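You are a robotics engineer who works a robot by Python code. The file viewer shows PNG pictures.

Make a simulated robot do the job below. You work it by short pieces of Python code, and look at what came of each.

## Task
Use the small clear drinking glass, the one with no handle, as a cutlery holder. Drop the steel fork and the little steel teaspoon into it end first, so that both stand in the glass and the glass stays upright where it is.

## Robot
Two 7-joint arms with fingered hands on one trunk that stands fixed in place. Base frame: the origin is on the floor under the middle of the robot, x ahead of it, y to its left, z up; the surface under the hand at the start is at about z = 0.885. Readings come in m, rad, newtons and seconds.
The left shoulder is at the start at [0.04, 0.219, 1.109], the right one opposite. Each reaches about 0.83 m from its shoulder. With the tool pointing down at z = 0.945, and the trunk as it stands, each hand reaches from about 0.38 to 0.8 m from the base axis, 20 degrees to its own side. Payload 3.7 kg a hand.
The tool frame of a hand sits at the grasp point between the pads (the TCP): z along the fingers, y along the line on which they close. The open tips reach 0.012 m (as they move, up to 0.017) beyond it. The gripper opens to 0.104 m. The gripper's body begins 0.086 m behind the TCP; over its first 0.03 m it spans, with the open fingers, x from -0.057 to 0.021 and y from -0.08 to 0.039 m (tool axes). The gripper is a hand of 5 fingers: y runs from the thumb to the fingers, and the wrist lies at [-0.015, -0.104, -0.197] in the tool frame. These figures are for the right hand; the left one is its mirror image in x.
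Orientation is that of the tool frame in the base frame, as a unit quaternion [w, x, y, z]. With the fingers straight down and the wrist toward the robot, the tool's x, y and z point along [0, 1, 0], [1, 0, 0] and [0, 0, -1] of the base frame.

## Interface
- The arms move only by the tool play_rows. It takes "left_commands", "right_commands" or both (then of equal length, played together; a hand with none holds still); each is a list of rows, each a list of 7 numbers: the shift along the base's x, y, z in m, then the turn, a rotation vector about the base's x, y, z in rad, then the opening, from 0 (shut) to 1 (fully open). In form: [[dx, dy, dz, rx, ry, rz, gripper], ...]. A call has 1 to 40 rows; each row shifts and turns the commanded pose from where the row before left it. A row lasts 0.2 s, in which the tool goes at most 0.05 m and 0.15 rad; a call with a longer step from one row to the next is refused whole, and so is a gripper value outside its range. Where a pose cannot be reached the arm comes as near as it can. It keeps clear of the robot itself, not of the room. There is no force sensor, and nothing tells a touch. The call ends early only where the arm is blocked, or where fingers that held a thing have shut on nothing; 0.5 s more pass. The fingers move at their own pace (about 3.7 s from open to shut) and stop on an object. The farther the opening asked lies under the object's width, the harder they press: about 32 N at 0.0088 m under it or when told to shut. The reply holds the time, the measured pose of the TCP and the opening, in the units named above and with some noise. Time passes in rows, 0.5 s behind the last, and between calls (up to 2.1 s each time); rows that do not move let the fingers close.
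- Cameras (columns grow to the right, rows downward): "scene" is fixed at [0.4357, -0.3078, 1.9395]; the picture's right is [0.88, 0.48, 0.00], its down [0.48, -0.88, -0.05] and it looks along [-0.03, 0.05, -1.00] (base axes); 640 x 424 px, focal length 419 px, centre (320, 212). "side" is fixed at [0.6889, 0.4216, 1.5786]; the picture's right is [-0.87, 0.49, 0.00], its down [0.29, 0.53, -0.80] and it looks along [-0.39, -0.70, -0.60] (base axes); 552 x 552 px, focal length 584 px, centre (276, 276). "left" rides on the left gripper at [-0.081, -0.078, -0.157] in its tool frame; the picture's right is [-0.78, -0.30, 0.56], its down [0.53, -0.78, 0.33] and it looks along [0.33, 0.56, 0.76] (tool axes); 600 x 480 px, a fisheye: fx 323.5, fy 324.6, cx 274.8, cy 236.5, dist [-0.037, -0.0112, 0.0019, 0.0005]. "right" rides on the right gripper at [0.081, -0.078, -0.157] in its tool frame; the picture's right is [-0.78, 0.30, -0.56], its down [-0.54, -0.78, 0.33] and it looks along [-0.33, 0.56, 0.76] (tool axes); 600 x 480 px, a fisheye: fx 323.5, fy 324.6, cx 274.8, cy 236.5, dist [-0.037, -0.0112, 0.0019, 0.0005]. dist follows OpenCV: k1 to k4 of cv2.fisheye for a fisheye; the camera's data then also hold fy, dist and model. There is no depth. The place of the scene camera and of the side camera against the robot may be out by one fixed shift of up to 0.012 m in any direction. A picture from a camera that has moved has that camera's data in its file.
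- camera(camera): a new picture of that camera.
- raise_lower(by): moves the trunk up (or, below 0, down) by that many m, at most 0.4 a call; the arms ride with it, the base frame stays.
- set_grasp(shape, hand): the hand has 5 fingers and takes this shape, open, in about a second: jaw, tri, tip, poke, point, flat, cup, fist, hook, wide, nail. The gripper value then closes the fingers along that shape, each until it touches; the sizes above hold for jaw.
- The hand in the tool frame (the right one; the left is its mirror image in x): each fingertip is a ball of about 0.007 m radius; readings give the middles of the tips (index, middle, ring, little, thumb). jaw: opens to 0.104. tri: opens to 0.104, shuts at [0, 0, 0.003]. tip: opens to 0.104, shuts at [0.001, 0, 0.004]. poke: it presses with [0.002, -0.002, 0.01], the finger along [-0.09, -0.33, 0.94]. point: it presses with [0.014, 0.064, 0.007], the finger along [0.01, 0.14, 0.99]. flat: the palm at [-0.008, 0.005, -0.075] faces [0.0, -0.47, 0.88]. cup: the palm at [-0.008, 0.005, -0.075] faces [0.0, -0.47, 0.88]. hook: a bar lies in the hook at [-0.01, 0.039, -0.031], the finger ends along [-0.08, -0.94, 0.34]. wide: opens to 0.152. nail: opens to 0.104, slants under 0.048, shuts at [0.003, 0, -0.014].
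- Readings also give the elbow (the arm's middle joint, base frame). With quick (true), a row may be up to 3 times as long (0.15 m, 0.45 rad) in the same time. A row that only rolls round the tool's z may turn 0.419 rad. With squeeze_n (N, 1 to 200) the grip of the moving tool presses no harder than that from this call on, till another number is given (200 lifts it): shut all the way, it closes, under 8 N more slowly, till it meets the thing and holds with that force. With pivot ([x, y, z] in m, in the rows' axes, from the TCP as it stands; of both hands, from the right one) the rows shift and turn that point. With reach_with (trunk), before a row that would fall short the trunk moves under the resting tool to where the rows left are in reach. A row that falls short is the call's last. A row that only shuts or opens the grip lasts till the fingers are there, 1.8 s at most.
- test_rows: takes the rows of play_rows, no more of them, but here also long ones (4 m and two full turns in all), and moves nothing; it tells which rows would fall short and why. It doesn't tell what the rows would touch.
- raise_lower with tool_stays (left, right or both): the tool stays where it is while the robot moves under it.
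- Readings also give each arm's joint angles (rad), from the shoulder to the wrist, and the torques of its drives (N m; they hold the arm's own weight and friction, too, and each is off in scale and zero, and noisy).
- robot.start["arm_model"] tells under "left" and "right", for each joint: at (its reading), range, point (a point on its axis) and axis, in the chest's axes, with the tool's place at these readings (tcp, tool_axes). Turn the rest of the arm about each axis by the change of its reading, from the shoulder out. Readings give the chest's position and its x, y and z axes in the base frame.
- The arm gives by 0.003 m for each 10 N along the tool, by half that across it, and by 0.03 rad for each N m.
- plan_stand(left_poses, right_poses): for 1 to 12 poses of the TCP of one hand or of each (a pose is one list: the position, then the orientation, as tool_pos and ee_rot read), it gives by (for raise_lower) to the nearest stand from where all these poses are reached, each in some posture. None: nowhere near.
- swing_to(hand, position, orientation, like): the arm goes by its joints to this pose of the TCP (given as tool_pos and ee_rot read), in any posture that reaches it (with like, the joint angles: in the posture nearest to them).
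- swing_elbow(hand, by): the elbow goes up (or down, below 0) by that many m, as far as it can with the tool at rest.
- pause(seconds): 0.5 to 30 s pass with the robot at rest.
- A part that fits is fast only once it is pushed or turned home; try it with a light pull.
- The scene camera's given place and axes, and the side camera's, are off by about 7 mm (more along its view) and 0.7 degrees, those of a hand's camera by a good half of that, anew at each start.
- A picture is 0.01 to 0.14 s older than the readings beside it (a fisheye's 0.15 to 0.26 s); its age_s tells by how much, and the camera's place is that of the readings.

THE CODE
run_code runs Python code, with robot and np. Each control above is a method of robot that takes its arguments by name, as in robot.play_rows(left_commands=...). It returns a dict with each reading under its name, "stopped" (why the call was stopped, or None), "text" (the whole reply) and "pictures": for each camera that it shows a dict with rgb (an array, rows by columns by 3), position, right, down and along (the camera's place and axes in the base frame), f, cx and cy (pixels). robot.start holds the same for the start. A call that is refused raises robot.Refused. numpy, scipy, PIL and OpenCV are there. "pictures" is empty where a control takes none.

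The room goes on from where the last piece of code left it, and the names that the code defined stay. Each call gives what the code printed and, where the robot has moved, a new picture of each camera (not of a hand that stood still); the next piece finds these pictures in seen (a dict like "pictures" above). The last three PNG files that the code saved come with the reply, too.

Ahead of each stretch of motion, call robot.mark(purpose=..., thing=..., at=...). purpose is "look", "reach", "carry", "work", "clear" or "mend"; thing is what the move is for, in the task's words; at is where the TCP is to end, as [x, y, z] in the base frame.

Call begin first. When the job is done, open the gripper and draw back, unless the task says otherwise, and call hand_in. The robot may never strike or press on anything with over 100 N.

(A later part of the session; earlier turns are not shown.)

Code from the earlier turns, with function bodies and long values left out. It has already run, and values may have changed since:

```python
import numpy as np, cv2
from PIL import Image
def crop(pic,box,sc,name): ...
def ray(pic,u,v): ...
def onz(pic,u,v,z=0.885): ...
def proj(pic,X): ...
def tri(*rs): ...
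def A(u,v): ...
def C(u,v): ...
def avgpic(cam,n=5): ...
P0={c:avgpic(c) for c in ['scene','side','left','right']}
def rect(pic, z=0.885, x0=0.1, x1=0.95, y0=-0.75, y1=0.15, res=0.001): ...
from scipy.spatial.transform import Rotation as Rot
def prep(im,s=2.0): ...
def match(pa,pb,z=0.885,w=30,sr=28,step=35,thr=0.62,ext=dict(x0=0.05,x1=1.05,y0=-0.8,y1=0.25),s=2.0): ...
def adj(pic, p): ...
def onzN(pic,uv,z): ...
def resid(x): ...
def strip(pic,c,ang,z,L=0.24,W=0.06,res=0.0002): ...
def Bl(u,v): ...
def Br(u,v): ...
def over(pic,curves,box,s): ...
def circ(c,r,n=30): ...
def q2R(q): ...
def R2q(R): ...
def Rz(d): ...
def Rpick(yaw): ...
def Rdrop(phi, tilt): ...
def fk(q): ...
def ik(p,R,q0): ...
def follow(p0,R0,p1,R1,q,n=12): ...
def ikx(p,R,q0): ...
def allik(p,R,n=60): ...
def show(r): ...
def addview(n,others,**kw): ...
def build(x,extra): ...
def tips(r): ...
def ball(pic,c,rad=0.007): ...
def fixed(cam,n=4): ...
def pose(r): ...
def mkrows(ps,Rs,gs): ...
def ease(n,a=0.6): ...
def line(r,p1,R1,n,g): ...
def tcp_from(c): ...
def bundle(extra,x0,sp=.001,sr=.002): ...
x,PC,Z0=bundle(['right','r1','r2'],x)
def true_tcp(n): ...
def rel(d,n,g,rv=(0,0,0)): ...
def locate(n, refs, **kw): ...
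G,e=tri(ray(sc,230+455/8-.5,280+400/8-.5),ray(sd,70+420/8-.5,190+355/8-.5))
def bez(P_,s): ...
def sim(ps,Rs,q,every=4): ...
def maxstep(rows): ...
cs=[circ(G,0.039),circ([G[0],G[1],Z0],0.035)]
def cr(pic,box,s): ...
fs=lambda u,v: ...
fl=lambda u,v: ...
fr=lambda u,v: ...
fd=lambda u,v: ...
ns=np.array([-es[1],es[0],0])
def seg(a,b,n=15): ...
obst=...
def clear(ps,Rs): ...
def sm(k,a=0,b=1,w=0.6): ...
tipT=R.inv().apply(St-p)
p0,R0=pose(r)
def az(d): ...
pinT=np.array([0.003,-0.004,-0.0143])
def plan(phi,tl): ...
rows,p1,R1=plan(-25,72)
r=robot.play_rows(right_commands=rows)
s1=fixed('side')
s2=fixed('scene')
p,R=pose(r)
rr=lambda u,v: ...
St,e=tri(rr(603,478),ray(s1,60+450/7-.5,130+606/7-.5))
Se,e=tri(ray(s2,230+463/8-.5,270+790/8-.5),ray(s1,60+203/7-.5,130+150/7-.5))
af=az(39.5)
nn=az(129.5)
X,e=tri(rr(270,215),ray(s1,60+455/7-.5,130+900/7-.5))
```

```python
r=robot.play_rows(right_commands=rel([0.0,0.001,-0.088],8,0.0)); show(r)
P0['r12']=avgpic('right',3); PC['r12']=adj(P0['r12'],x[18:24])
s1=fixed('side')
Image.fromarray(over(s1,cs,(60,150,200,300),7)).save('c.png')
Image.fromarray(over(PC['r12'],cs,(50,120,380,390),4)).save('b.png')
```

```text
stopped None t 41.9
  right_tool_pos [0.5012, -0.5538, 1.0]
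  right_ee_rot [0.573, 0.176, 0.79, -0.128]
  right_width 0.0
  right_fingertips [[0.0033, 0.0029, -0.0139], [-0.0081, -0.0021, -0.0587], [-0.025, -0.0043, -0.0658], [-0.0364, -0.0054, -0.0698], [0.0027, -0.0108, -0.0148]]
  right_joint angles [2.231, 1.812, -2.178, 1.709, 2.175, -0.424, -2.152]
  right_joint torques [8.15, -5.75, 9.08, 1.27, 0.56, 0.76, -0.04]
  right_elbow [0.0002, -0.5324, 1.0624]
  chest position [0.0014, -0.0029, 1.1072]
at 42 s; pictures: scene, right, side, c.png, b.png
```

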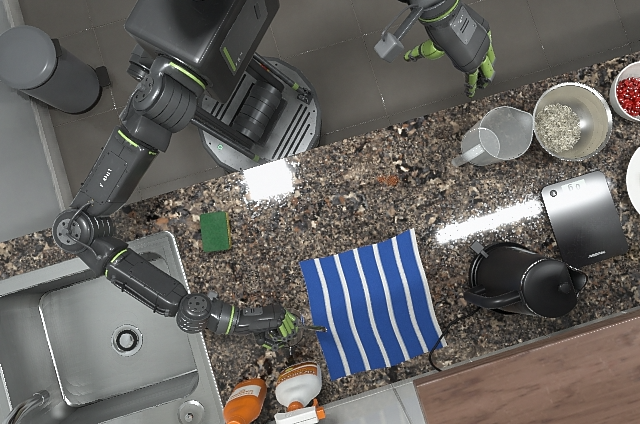

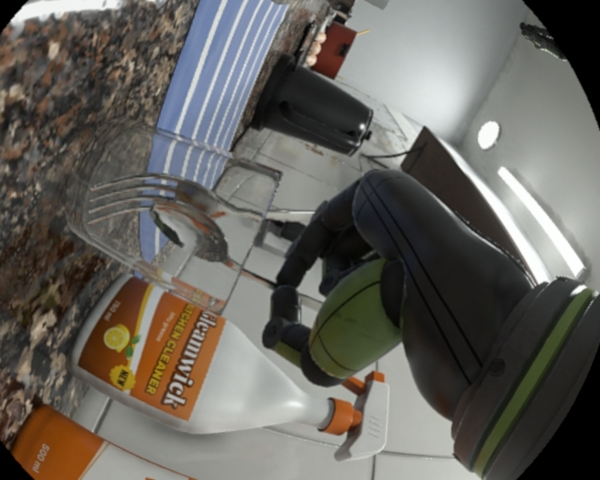

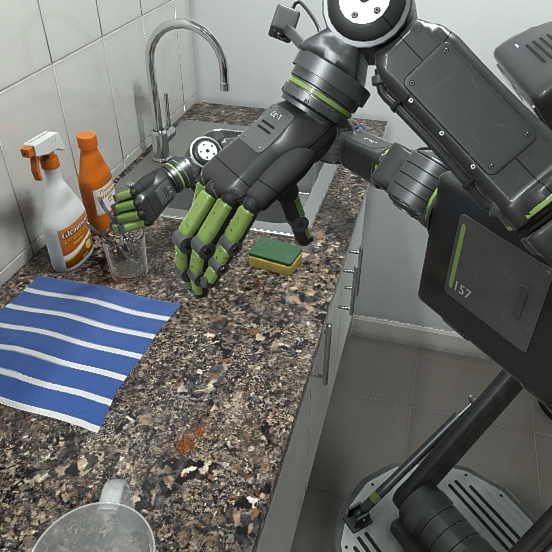

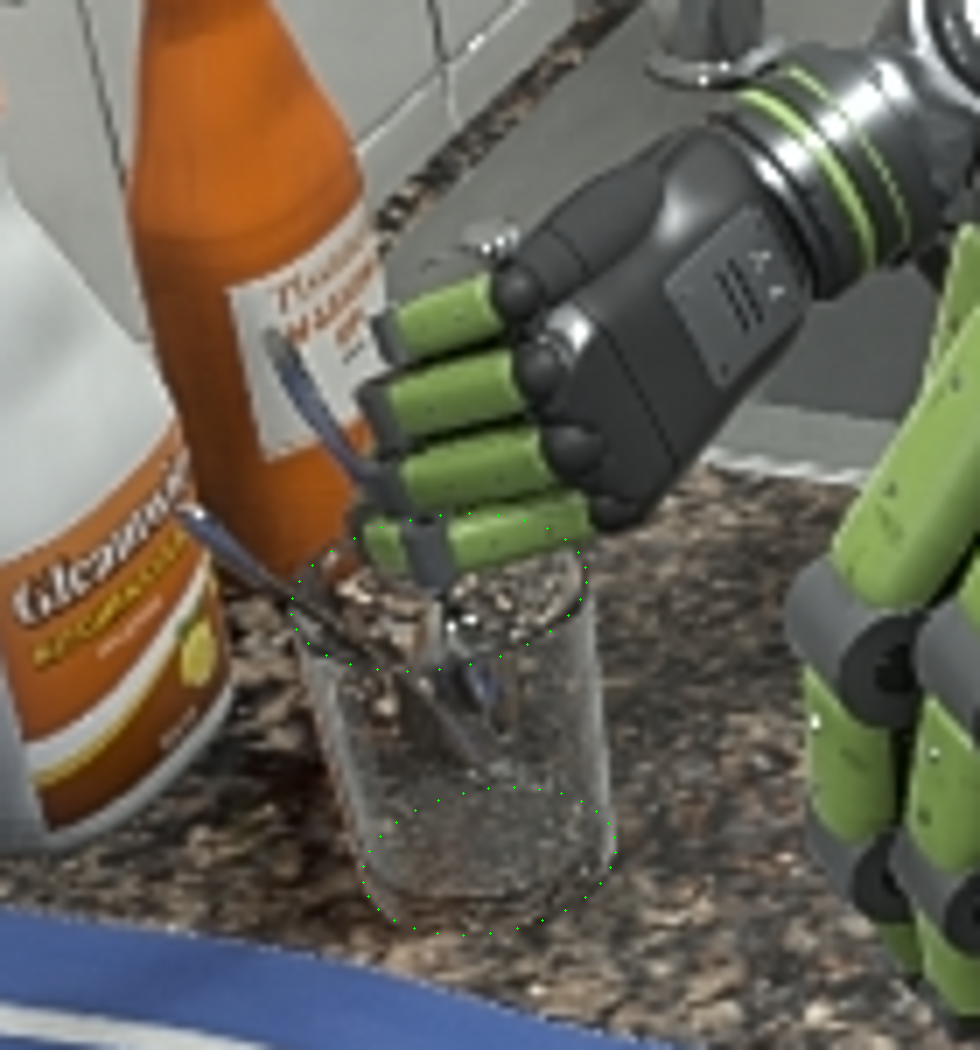

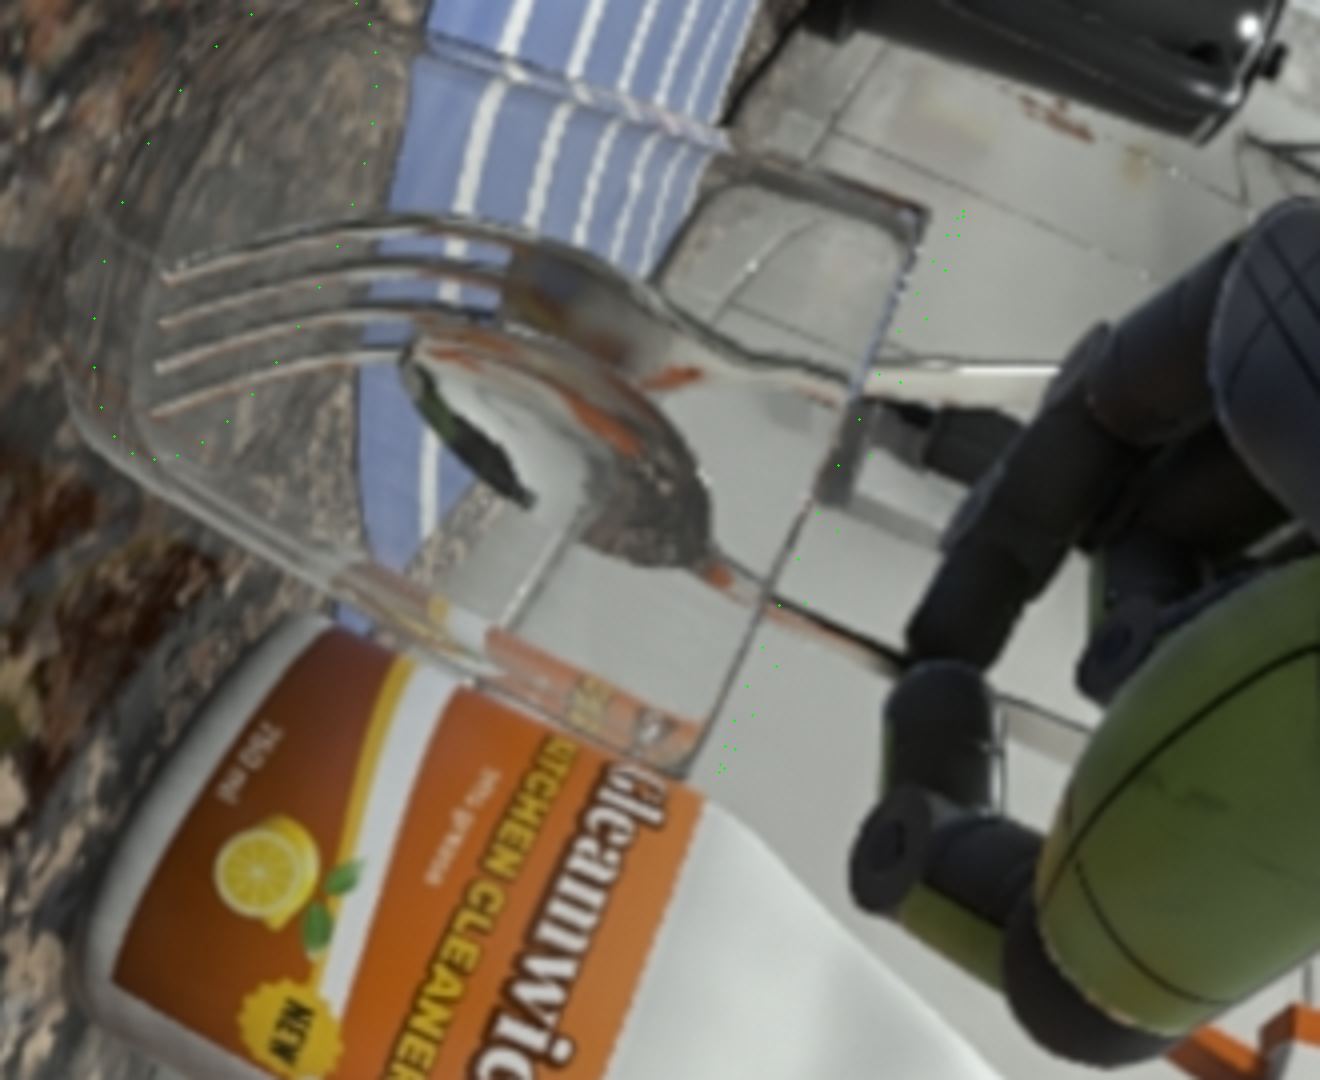

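```python
robot.mark(purpose='clear',thing='little steel teaspoon',at=[0.43,-0.50,1.12])
r=robot.play_rows(right_commands=[[0,0,0,0,0,0,0.17]]); show(r)
P0['r13']=avgpic('right',3); PC['r13']=adj(P0['r13'],x[18:24])
s1=fixed('side'); s2=fixed('scene')
Image.fromarray(over(s1,cs,(60,150,200,300),7)).save('c.png')
Image.fromarray(over(s2,cs,(230,270,350,390),8)).save('a.png')
Image.fromarray(over(PC['r13'],[],(50,120,380,390),4)).save('b.png')
```

```text
stopped None t 43.2
  right_tool_pos [0.5012, -0.5538, 1.0002]
  right_ee_rot [0.573, 0.176, 0.79, -0.128]
  right_width 0.0188
  right_fingertips [[0.0027, 0.0173, -0.0124], [-0.0076, -0.003, -0.0477], [-0.0248, -0.0069, -0.0576], [-0.0361, -0.0082, -0.0632], [0.0035, -0.0167, -0.0154]]
  right_joint angles [2.231, 1.81, -2.176, 1.709, 2.173, -0.426, -2.15]
  right_joint torques [7.55, -5.64, 9.0, 1.06, 0.51, 0.66, -0.03]
  right_elbow [-0.0001, -0.5291, 1.0642]
  chest position [0.0014, -0.0028, 1.1072]
at 43 s; pictures: scene, right, side, c.png, a.png, b.png
```

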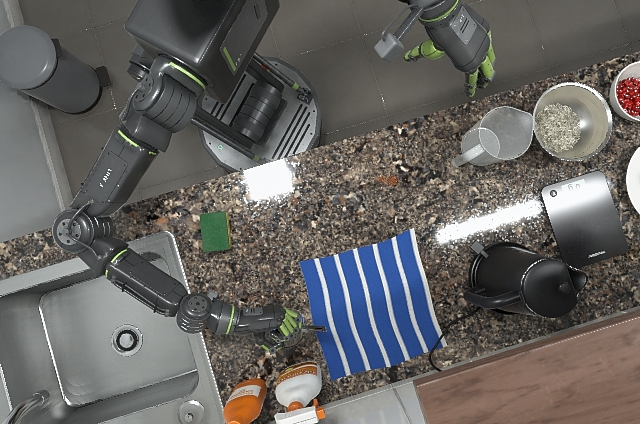

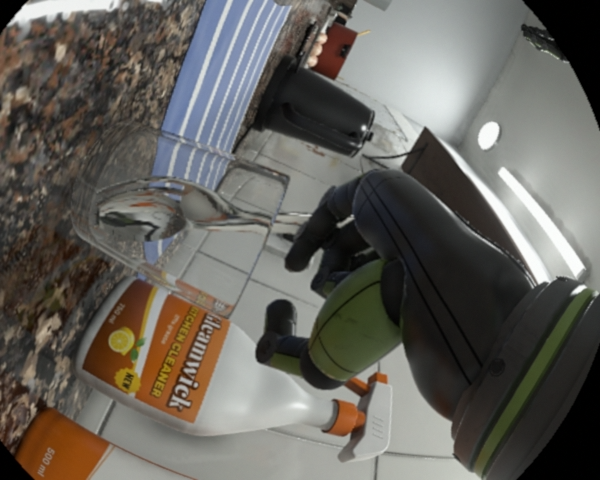

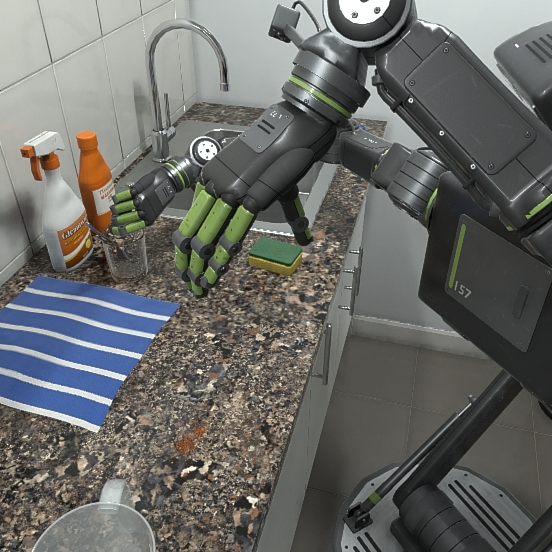

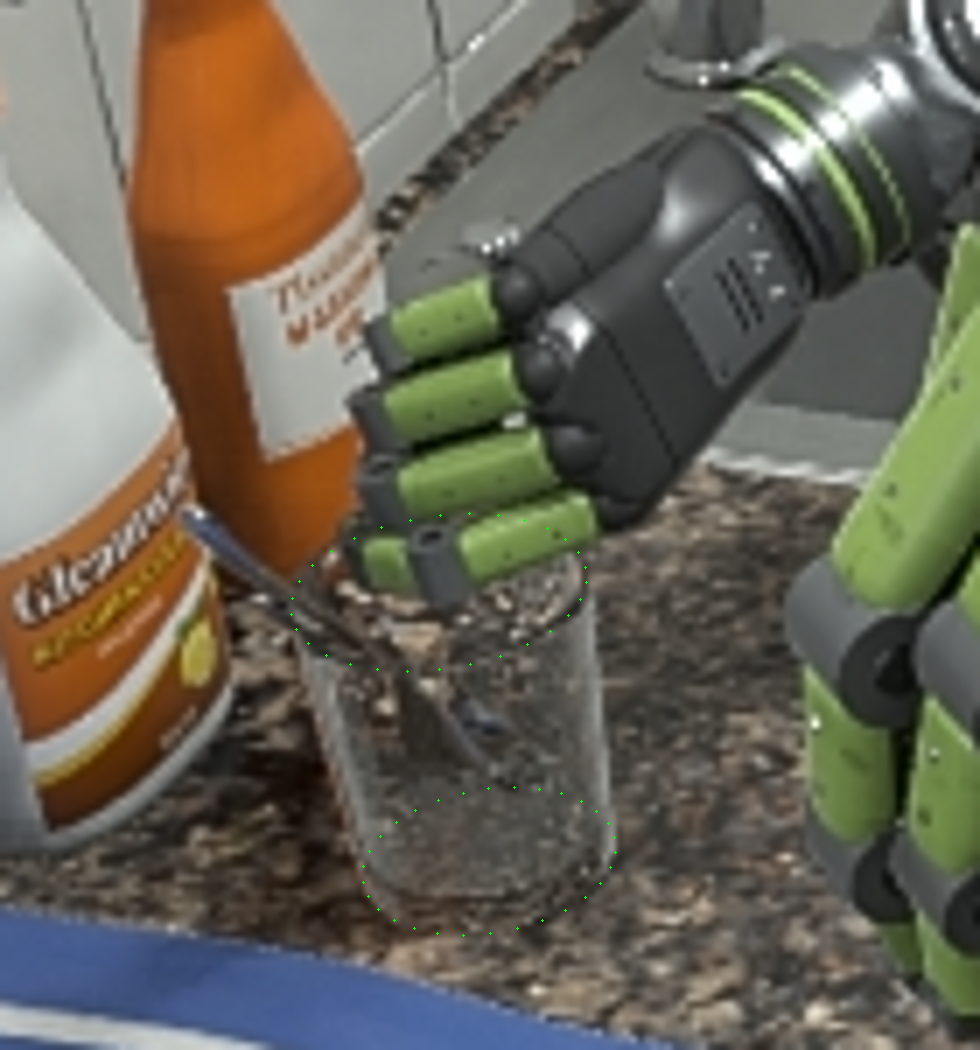

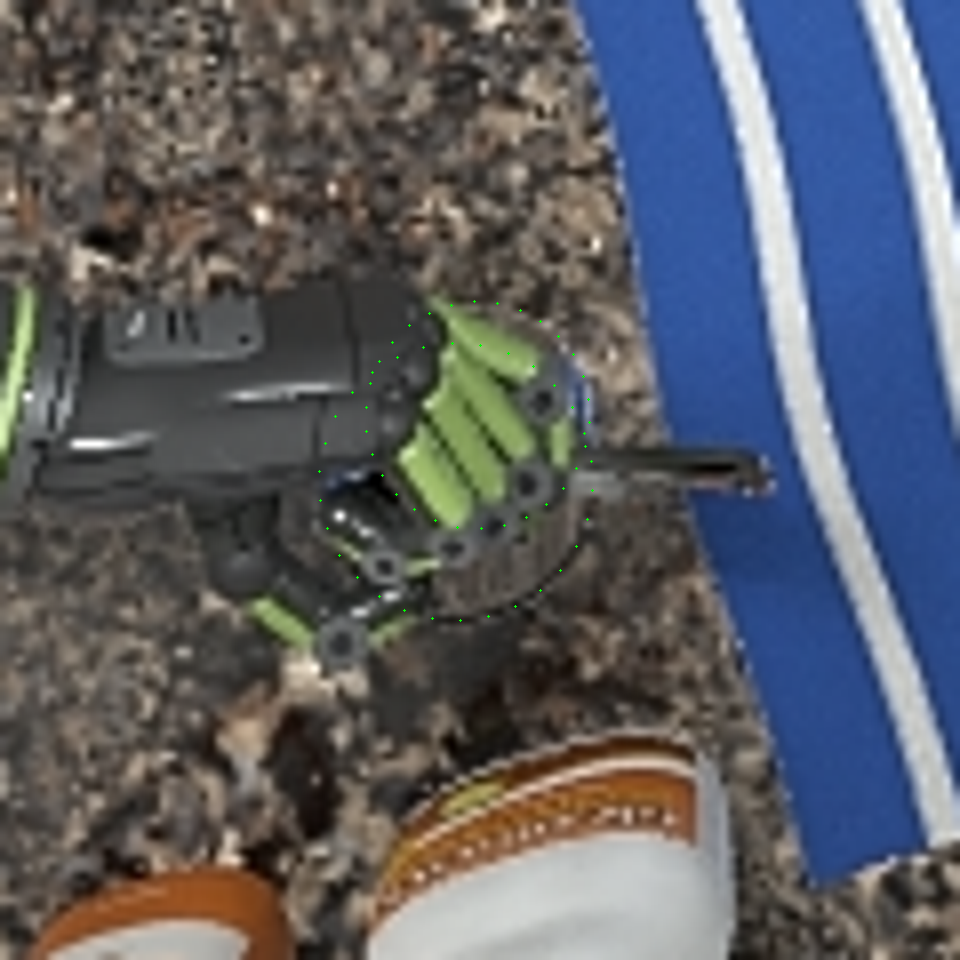

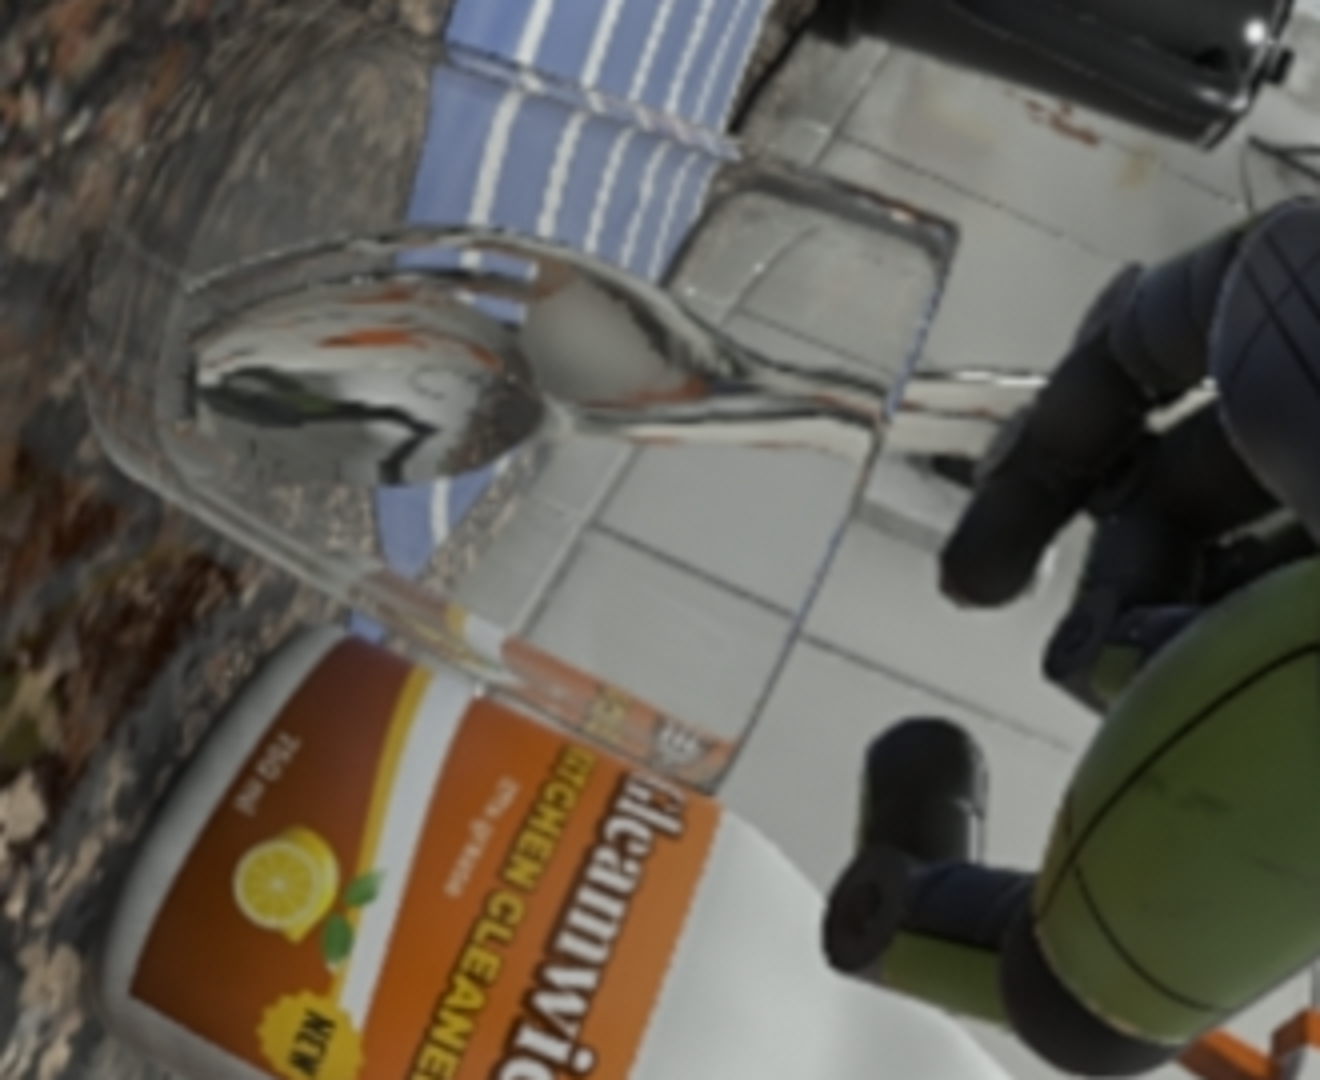

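```python
p0,R0=pose(r); p1=np.array([0.41,-0.48,1.16]); R1=Rdrop(-35,55)
n=15; s=ease(n,0.6); rv=(R1*R0.inv()).as_rotvec()
ps=[bez([p0,p0+[-0.05,0.0,0.09],p1],k) for k in s]; Rs=[Rot.from_rotvec(rv*sm(k,0.15,1))*R0 for k in s]
rows=mkrows(ps,Rs,[0.17]*2+[1.0]*(n-2)); print(maxstep(rows)); clear(ps,Rs)
t=robot.test_rows(right_commands=rows)['text']; print(t)
if t.startswith('every row'):
    robot.mark(purpose='clear',thing='little steel teaspoon',at=[0.41,-0.48,1.16])
    r=robot.play_rows(right_commands=rows); show(r)
    P0['r14']=avgpic('right',3); PC['r14']=adj(P0['r14'],x[18:24])
    s1=fixed('side'); s2=fixed('scene')
    Image.fromarray(np.hstack([over(s1,cs,(70,190,170,300),7),over(s2,cs,(250,270,350,380),7)])).save('c.png')
    dif=np.abs(s2['rgb']-P0['scene']['rgb']).mean(2)
    Image.fromarray((dif*4).clip(0,255).astype(np.uint8)).resize((1280,848)).save('a.png')
```

```text
(np.float64(0.017163358249979783), np.float64(0.04452735745387233))
fork 0.021 at 0 [0.021 0.027 0.035 0.045 0.056 0.068 0.081 0.094]
rim 0.024 at 0 
jughandle 0.513 at 15 
jugrim 0.549 at 15 
spray 0.09 at 0 
left 0.414 at 15 
every row is in reach
right fingertips at the last pose, as now bent (base frame): [[0.409, -0.46, 1.164], [0.38, -0.463, 1.193], [0.379, -0.468, 1.213], [0.38, -0.47, 1.225], [0.389, -0.487, 1.166]]
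stopped None t 46.7
  right_tool_pos [0.4095, -0.4815, 1.1592]
  right_ee_rot [0.443, 0.268, 0.844, -0.138]
  right_width 0.0981
  right_fingertips [[0.0004, 0.0587, 0.0018], [-0.0076, -0.003, -0.0477], [-0.0251, -0.0077, -0.0553], [-0.0362, -0.0072, -0.0623], [0.0001, -0.0596, 0.0016]]
  right_joint angles [2.147, 1.742, -1.405, 2.012, 1.616, -1.187, -0.988]
  right_joint torques [5.95, -4.84, 6.95, -0.42, -0.25, 0.87, 0.02]
  right_elbow [0.0115, -0.5369, 1.0915]
  chest position [0.0012, -0.0025, 1.107]
at 47 s; pictures: scene, right, side, c.png, a.png
```

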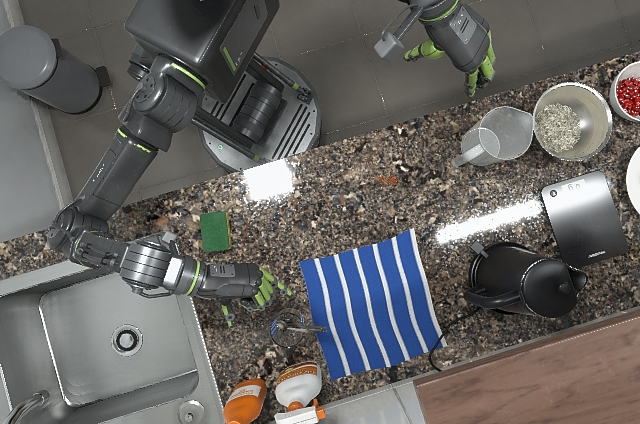

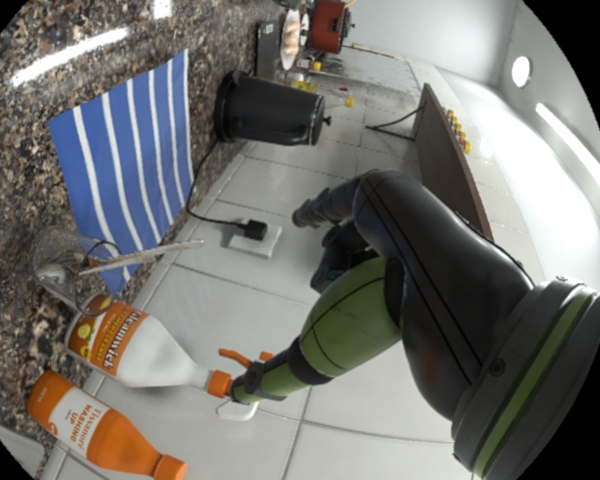

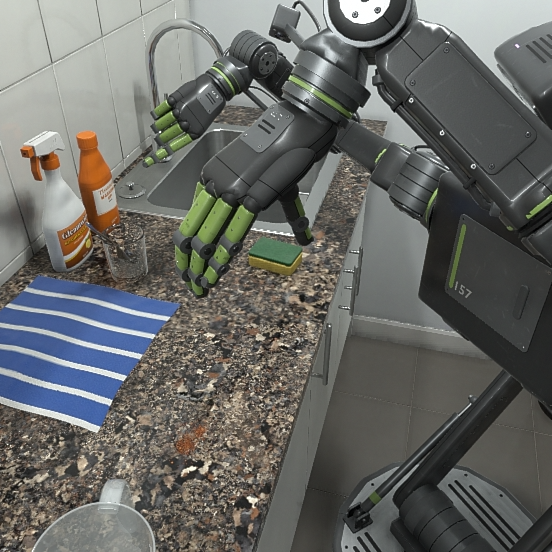

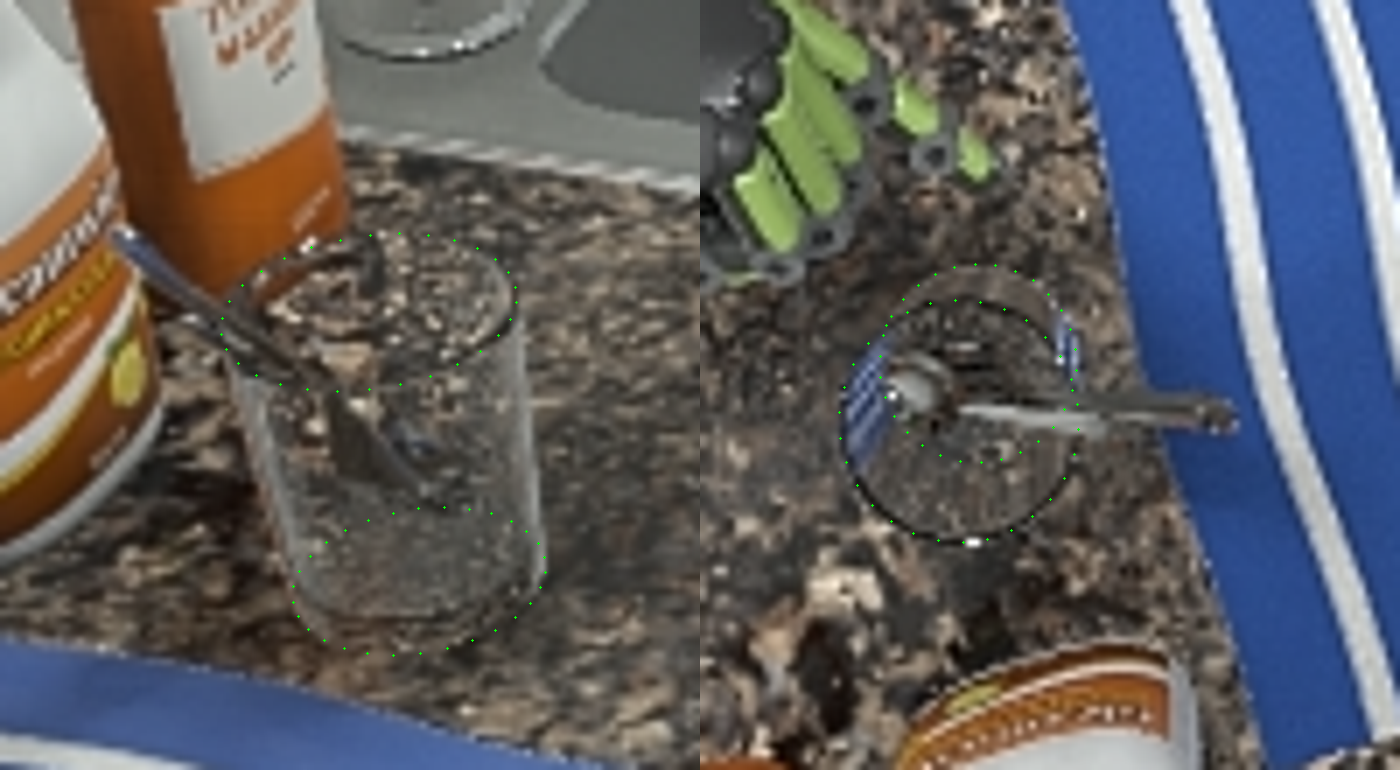

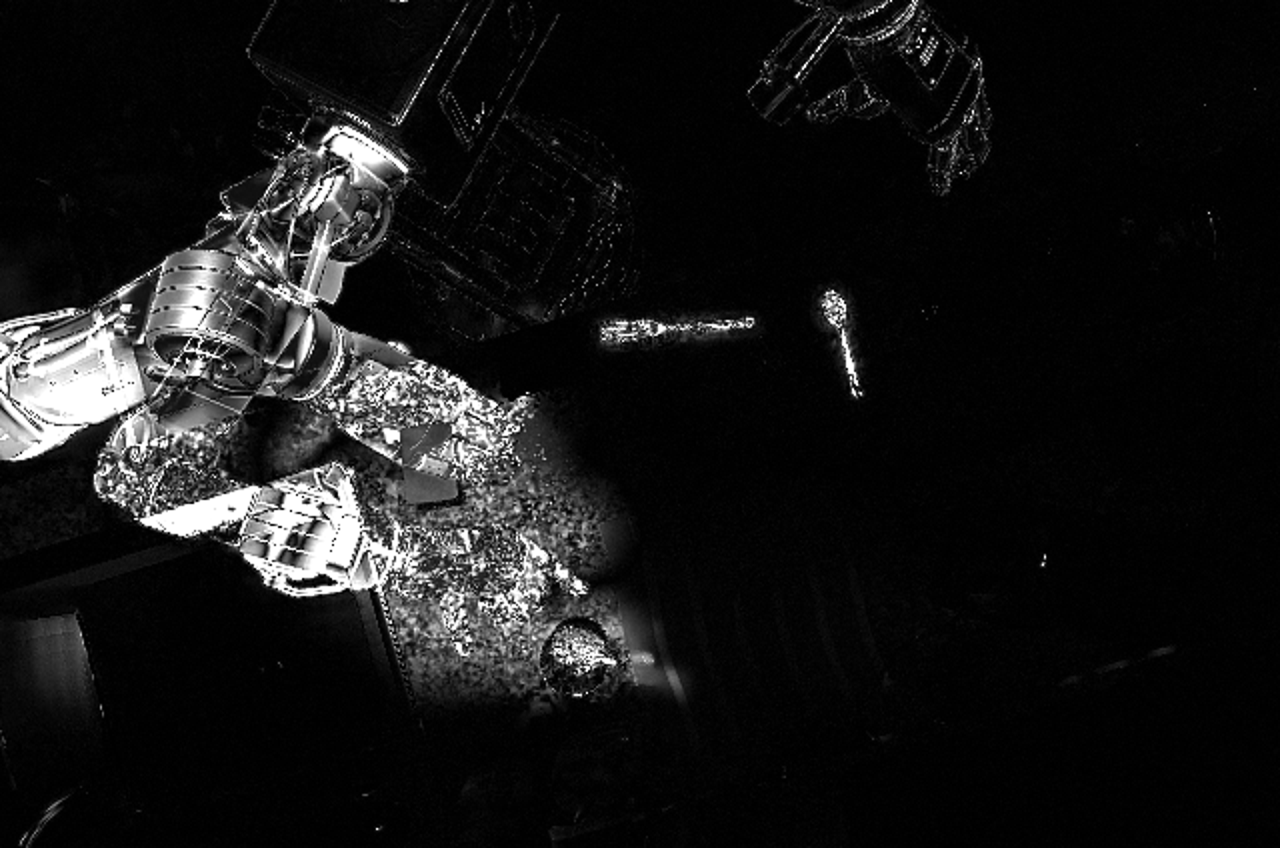

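Request:
hand_in()

```text
Handed in.
```

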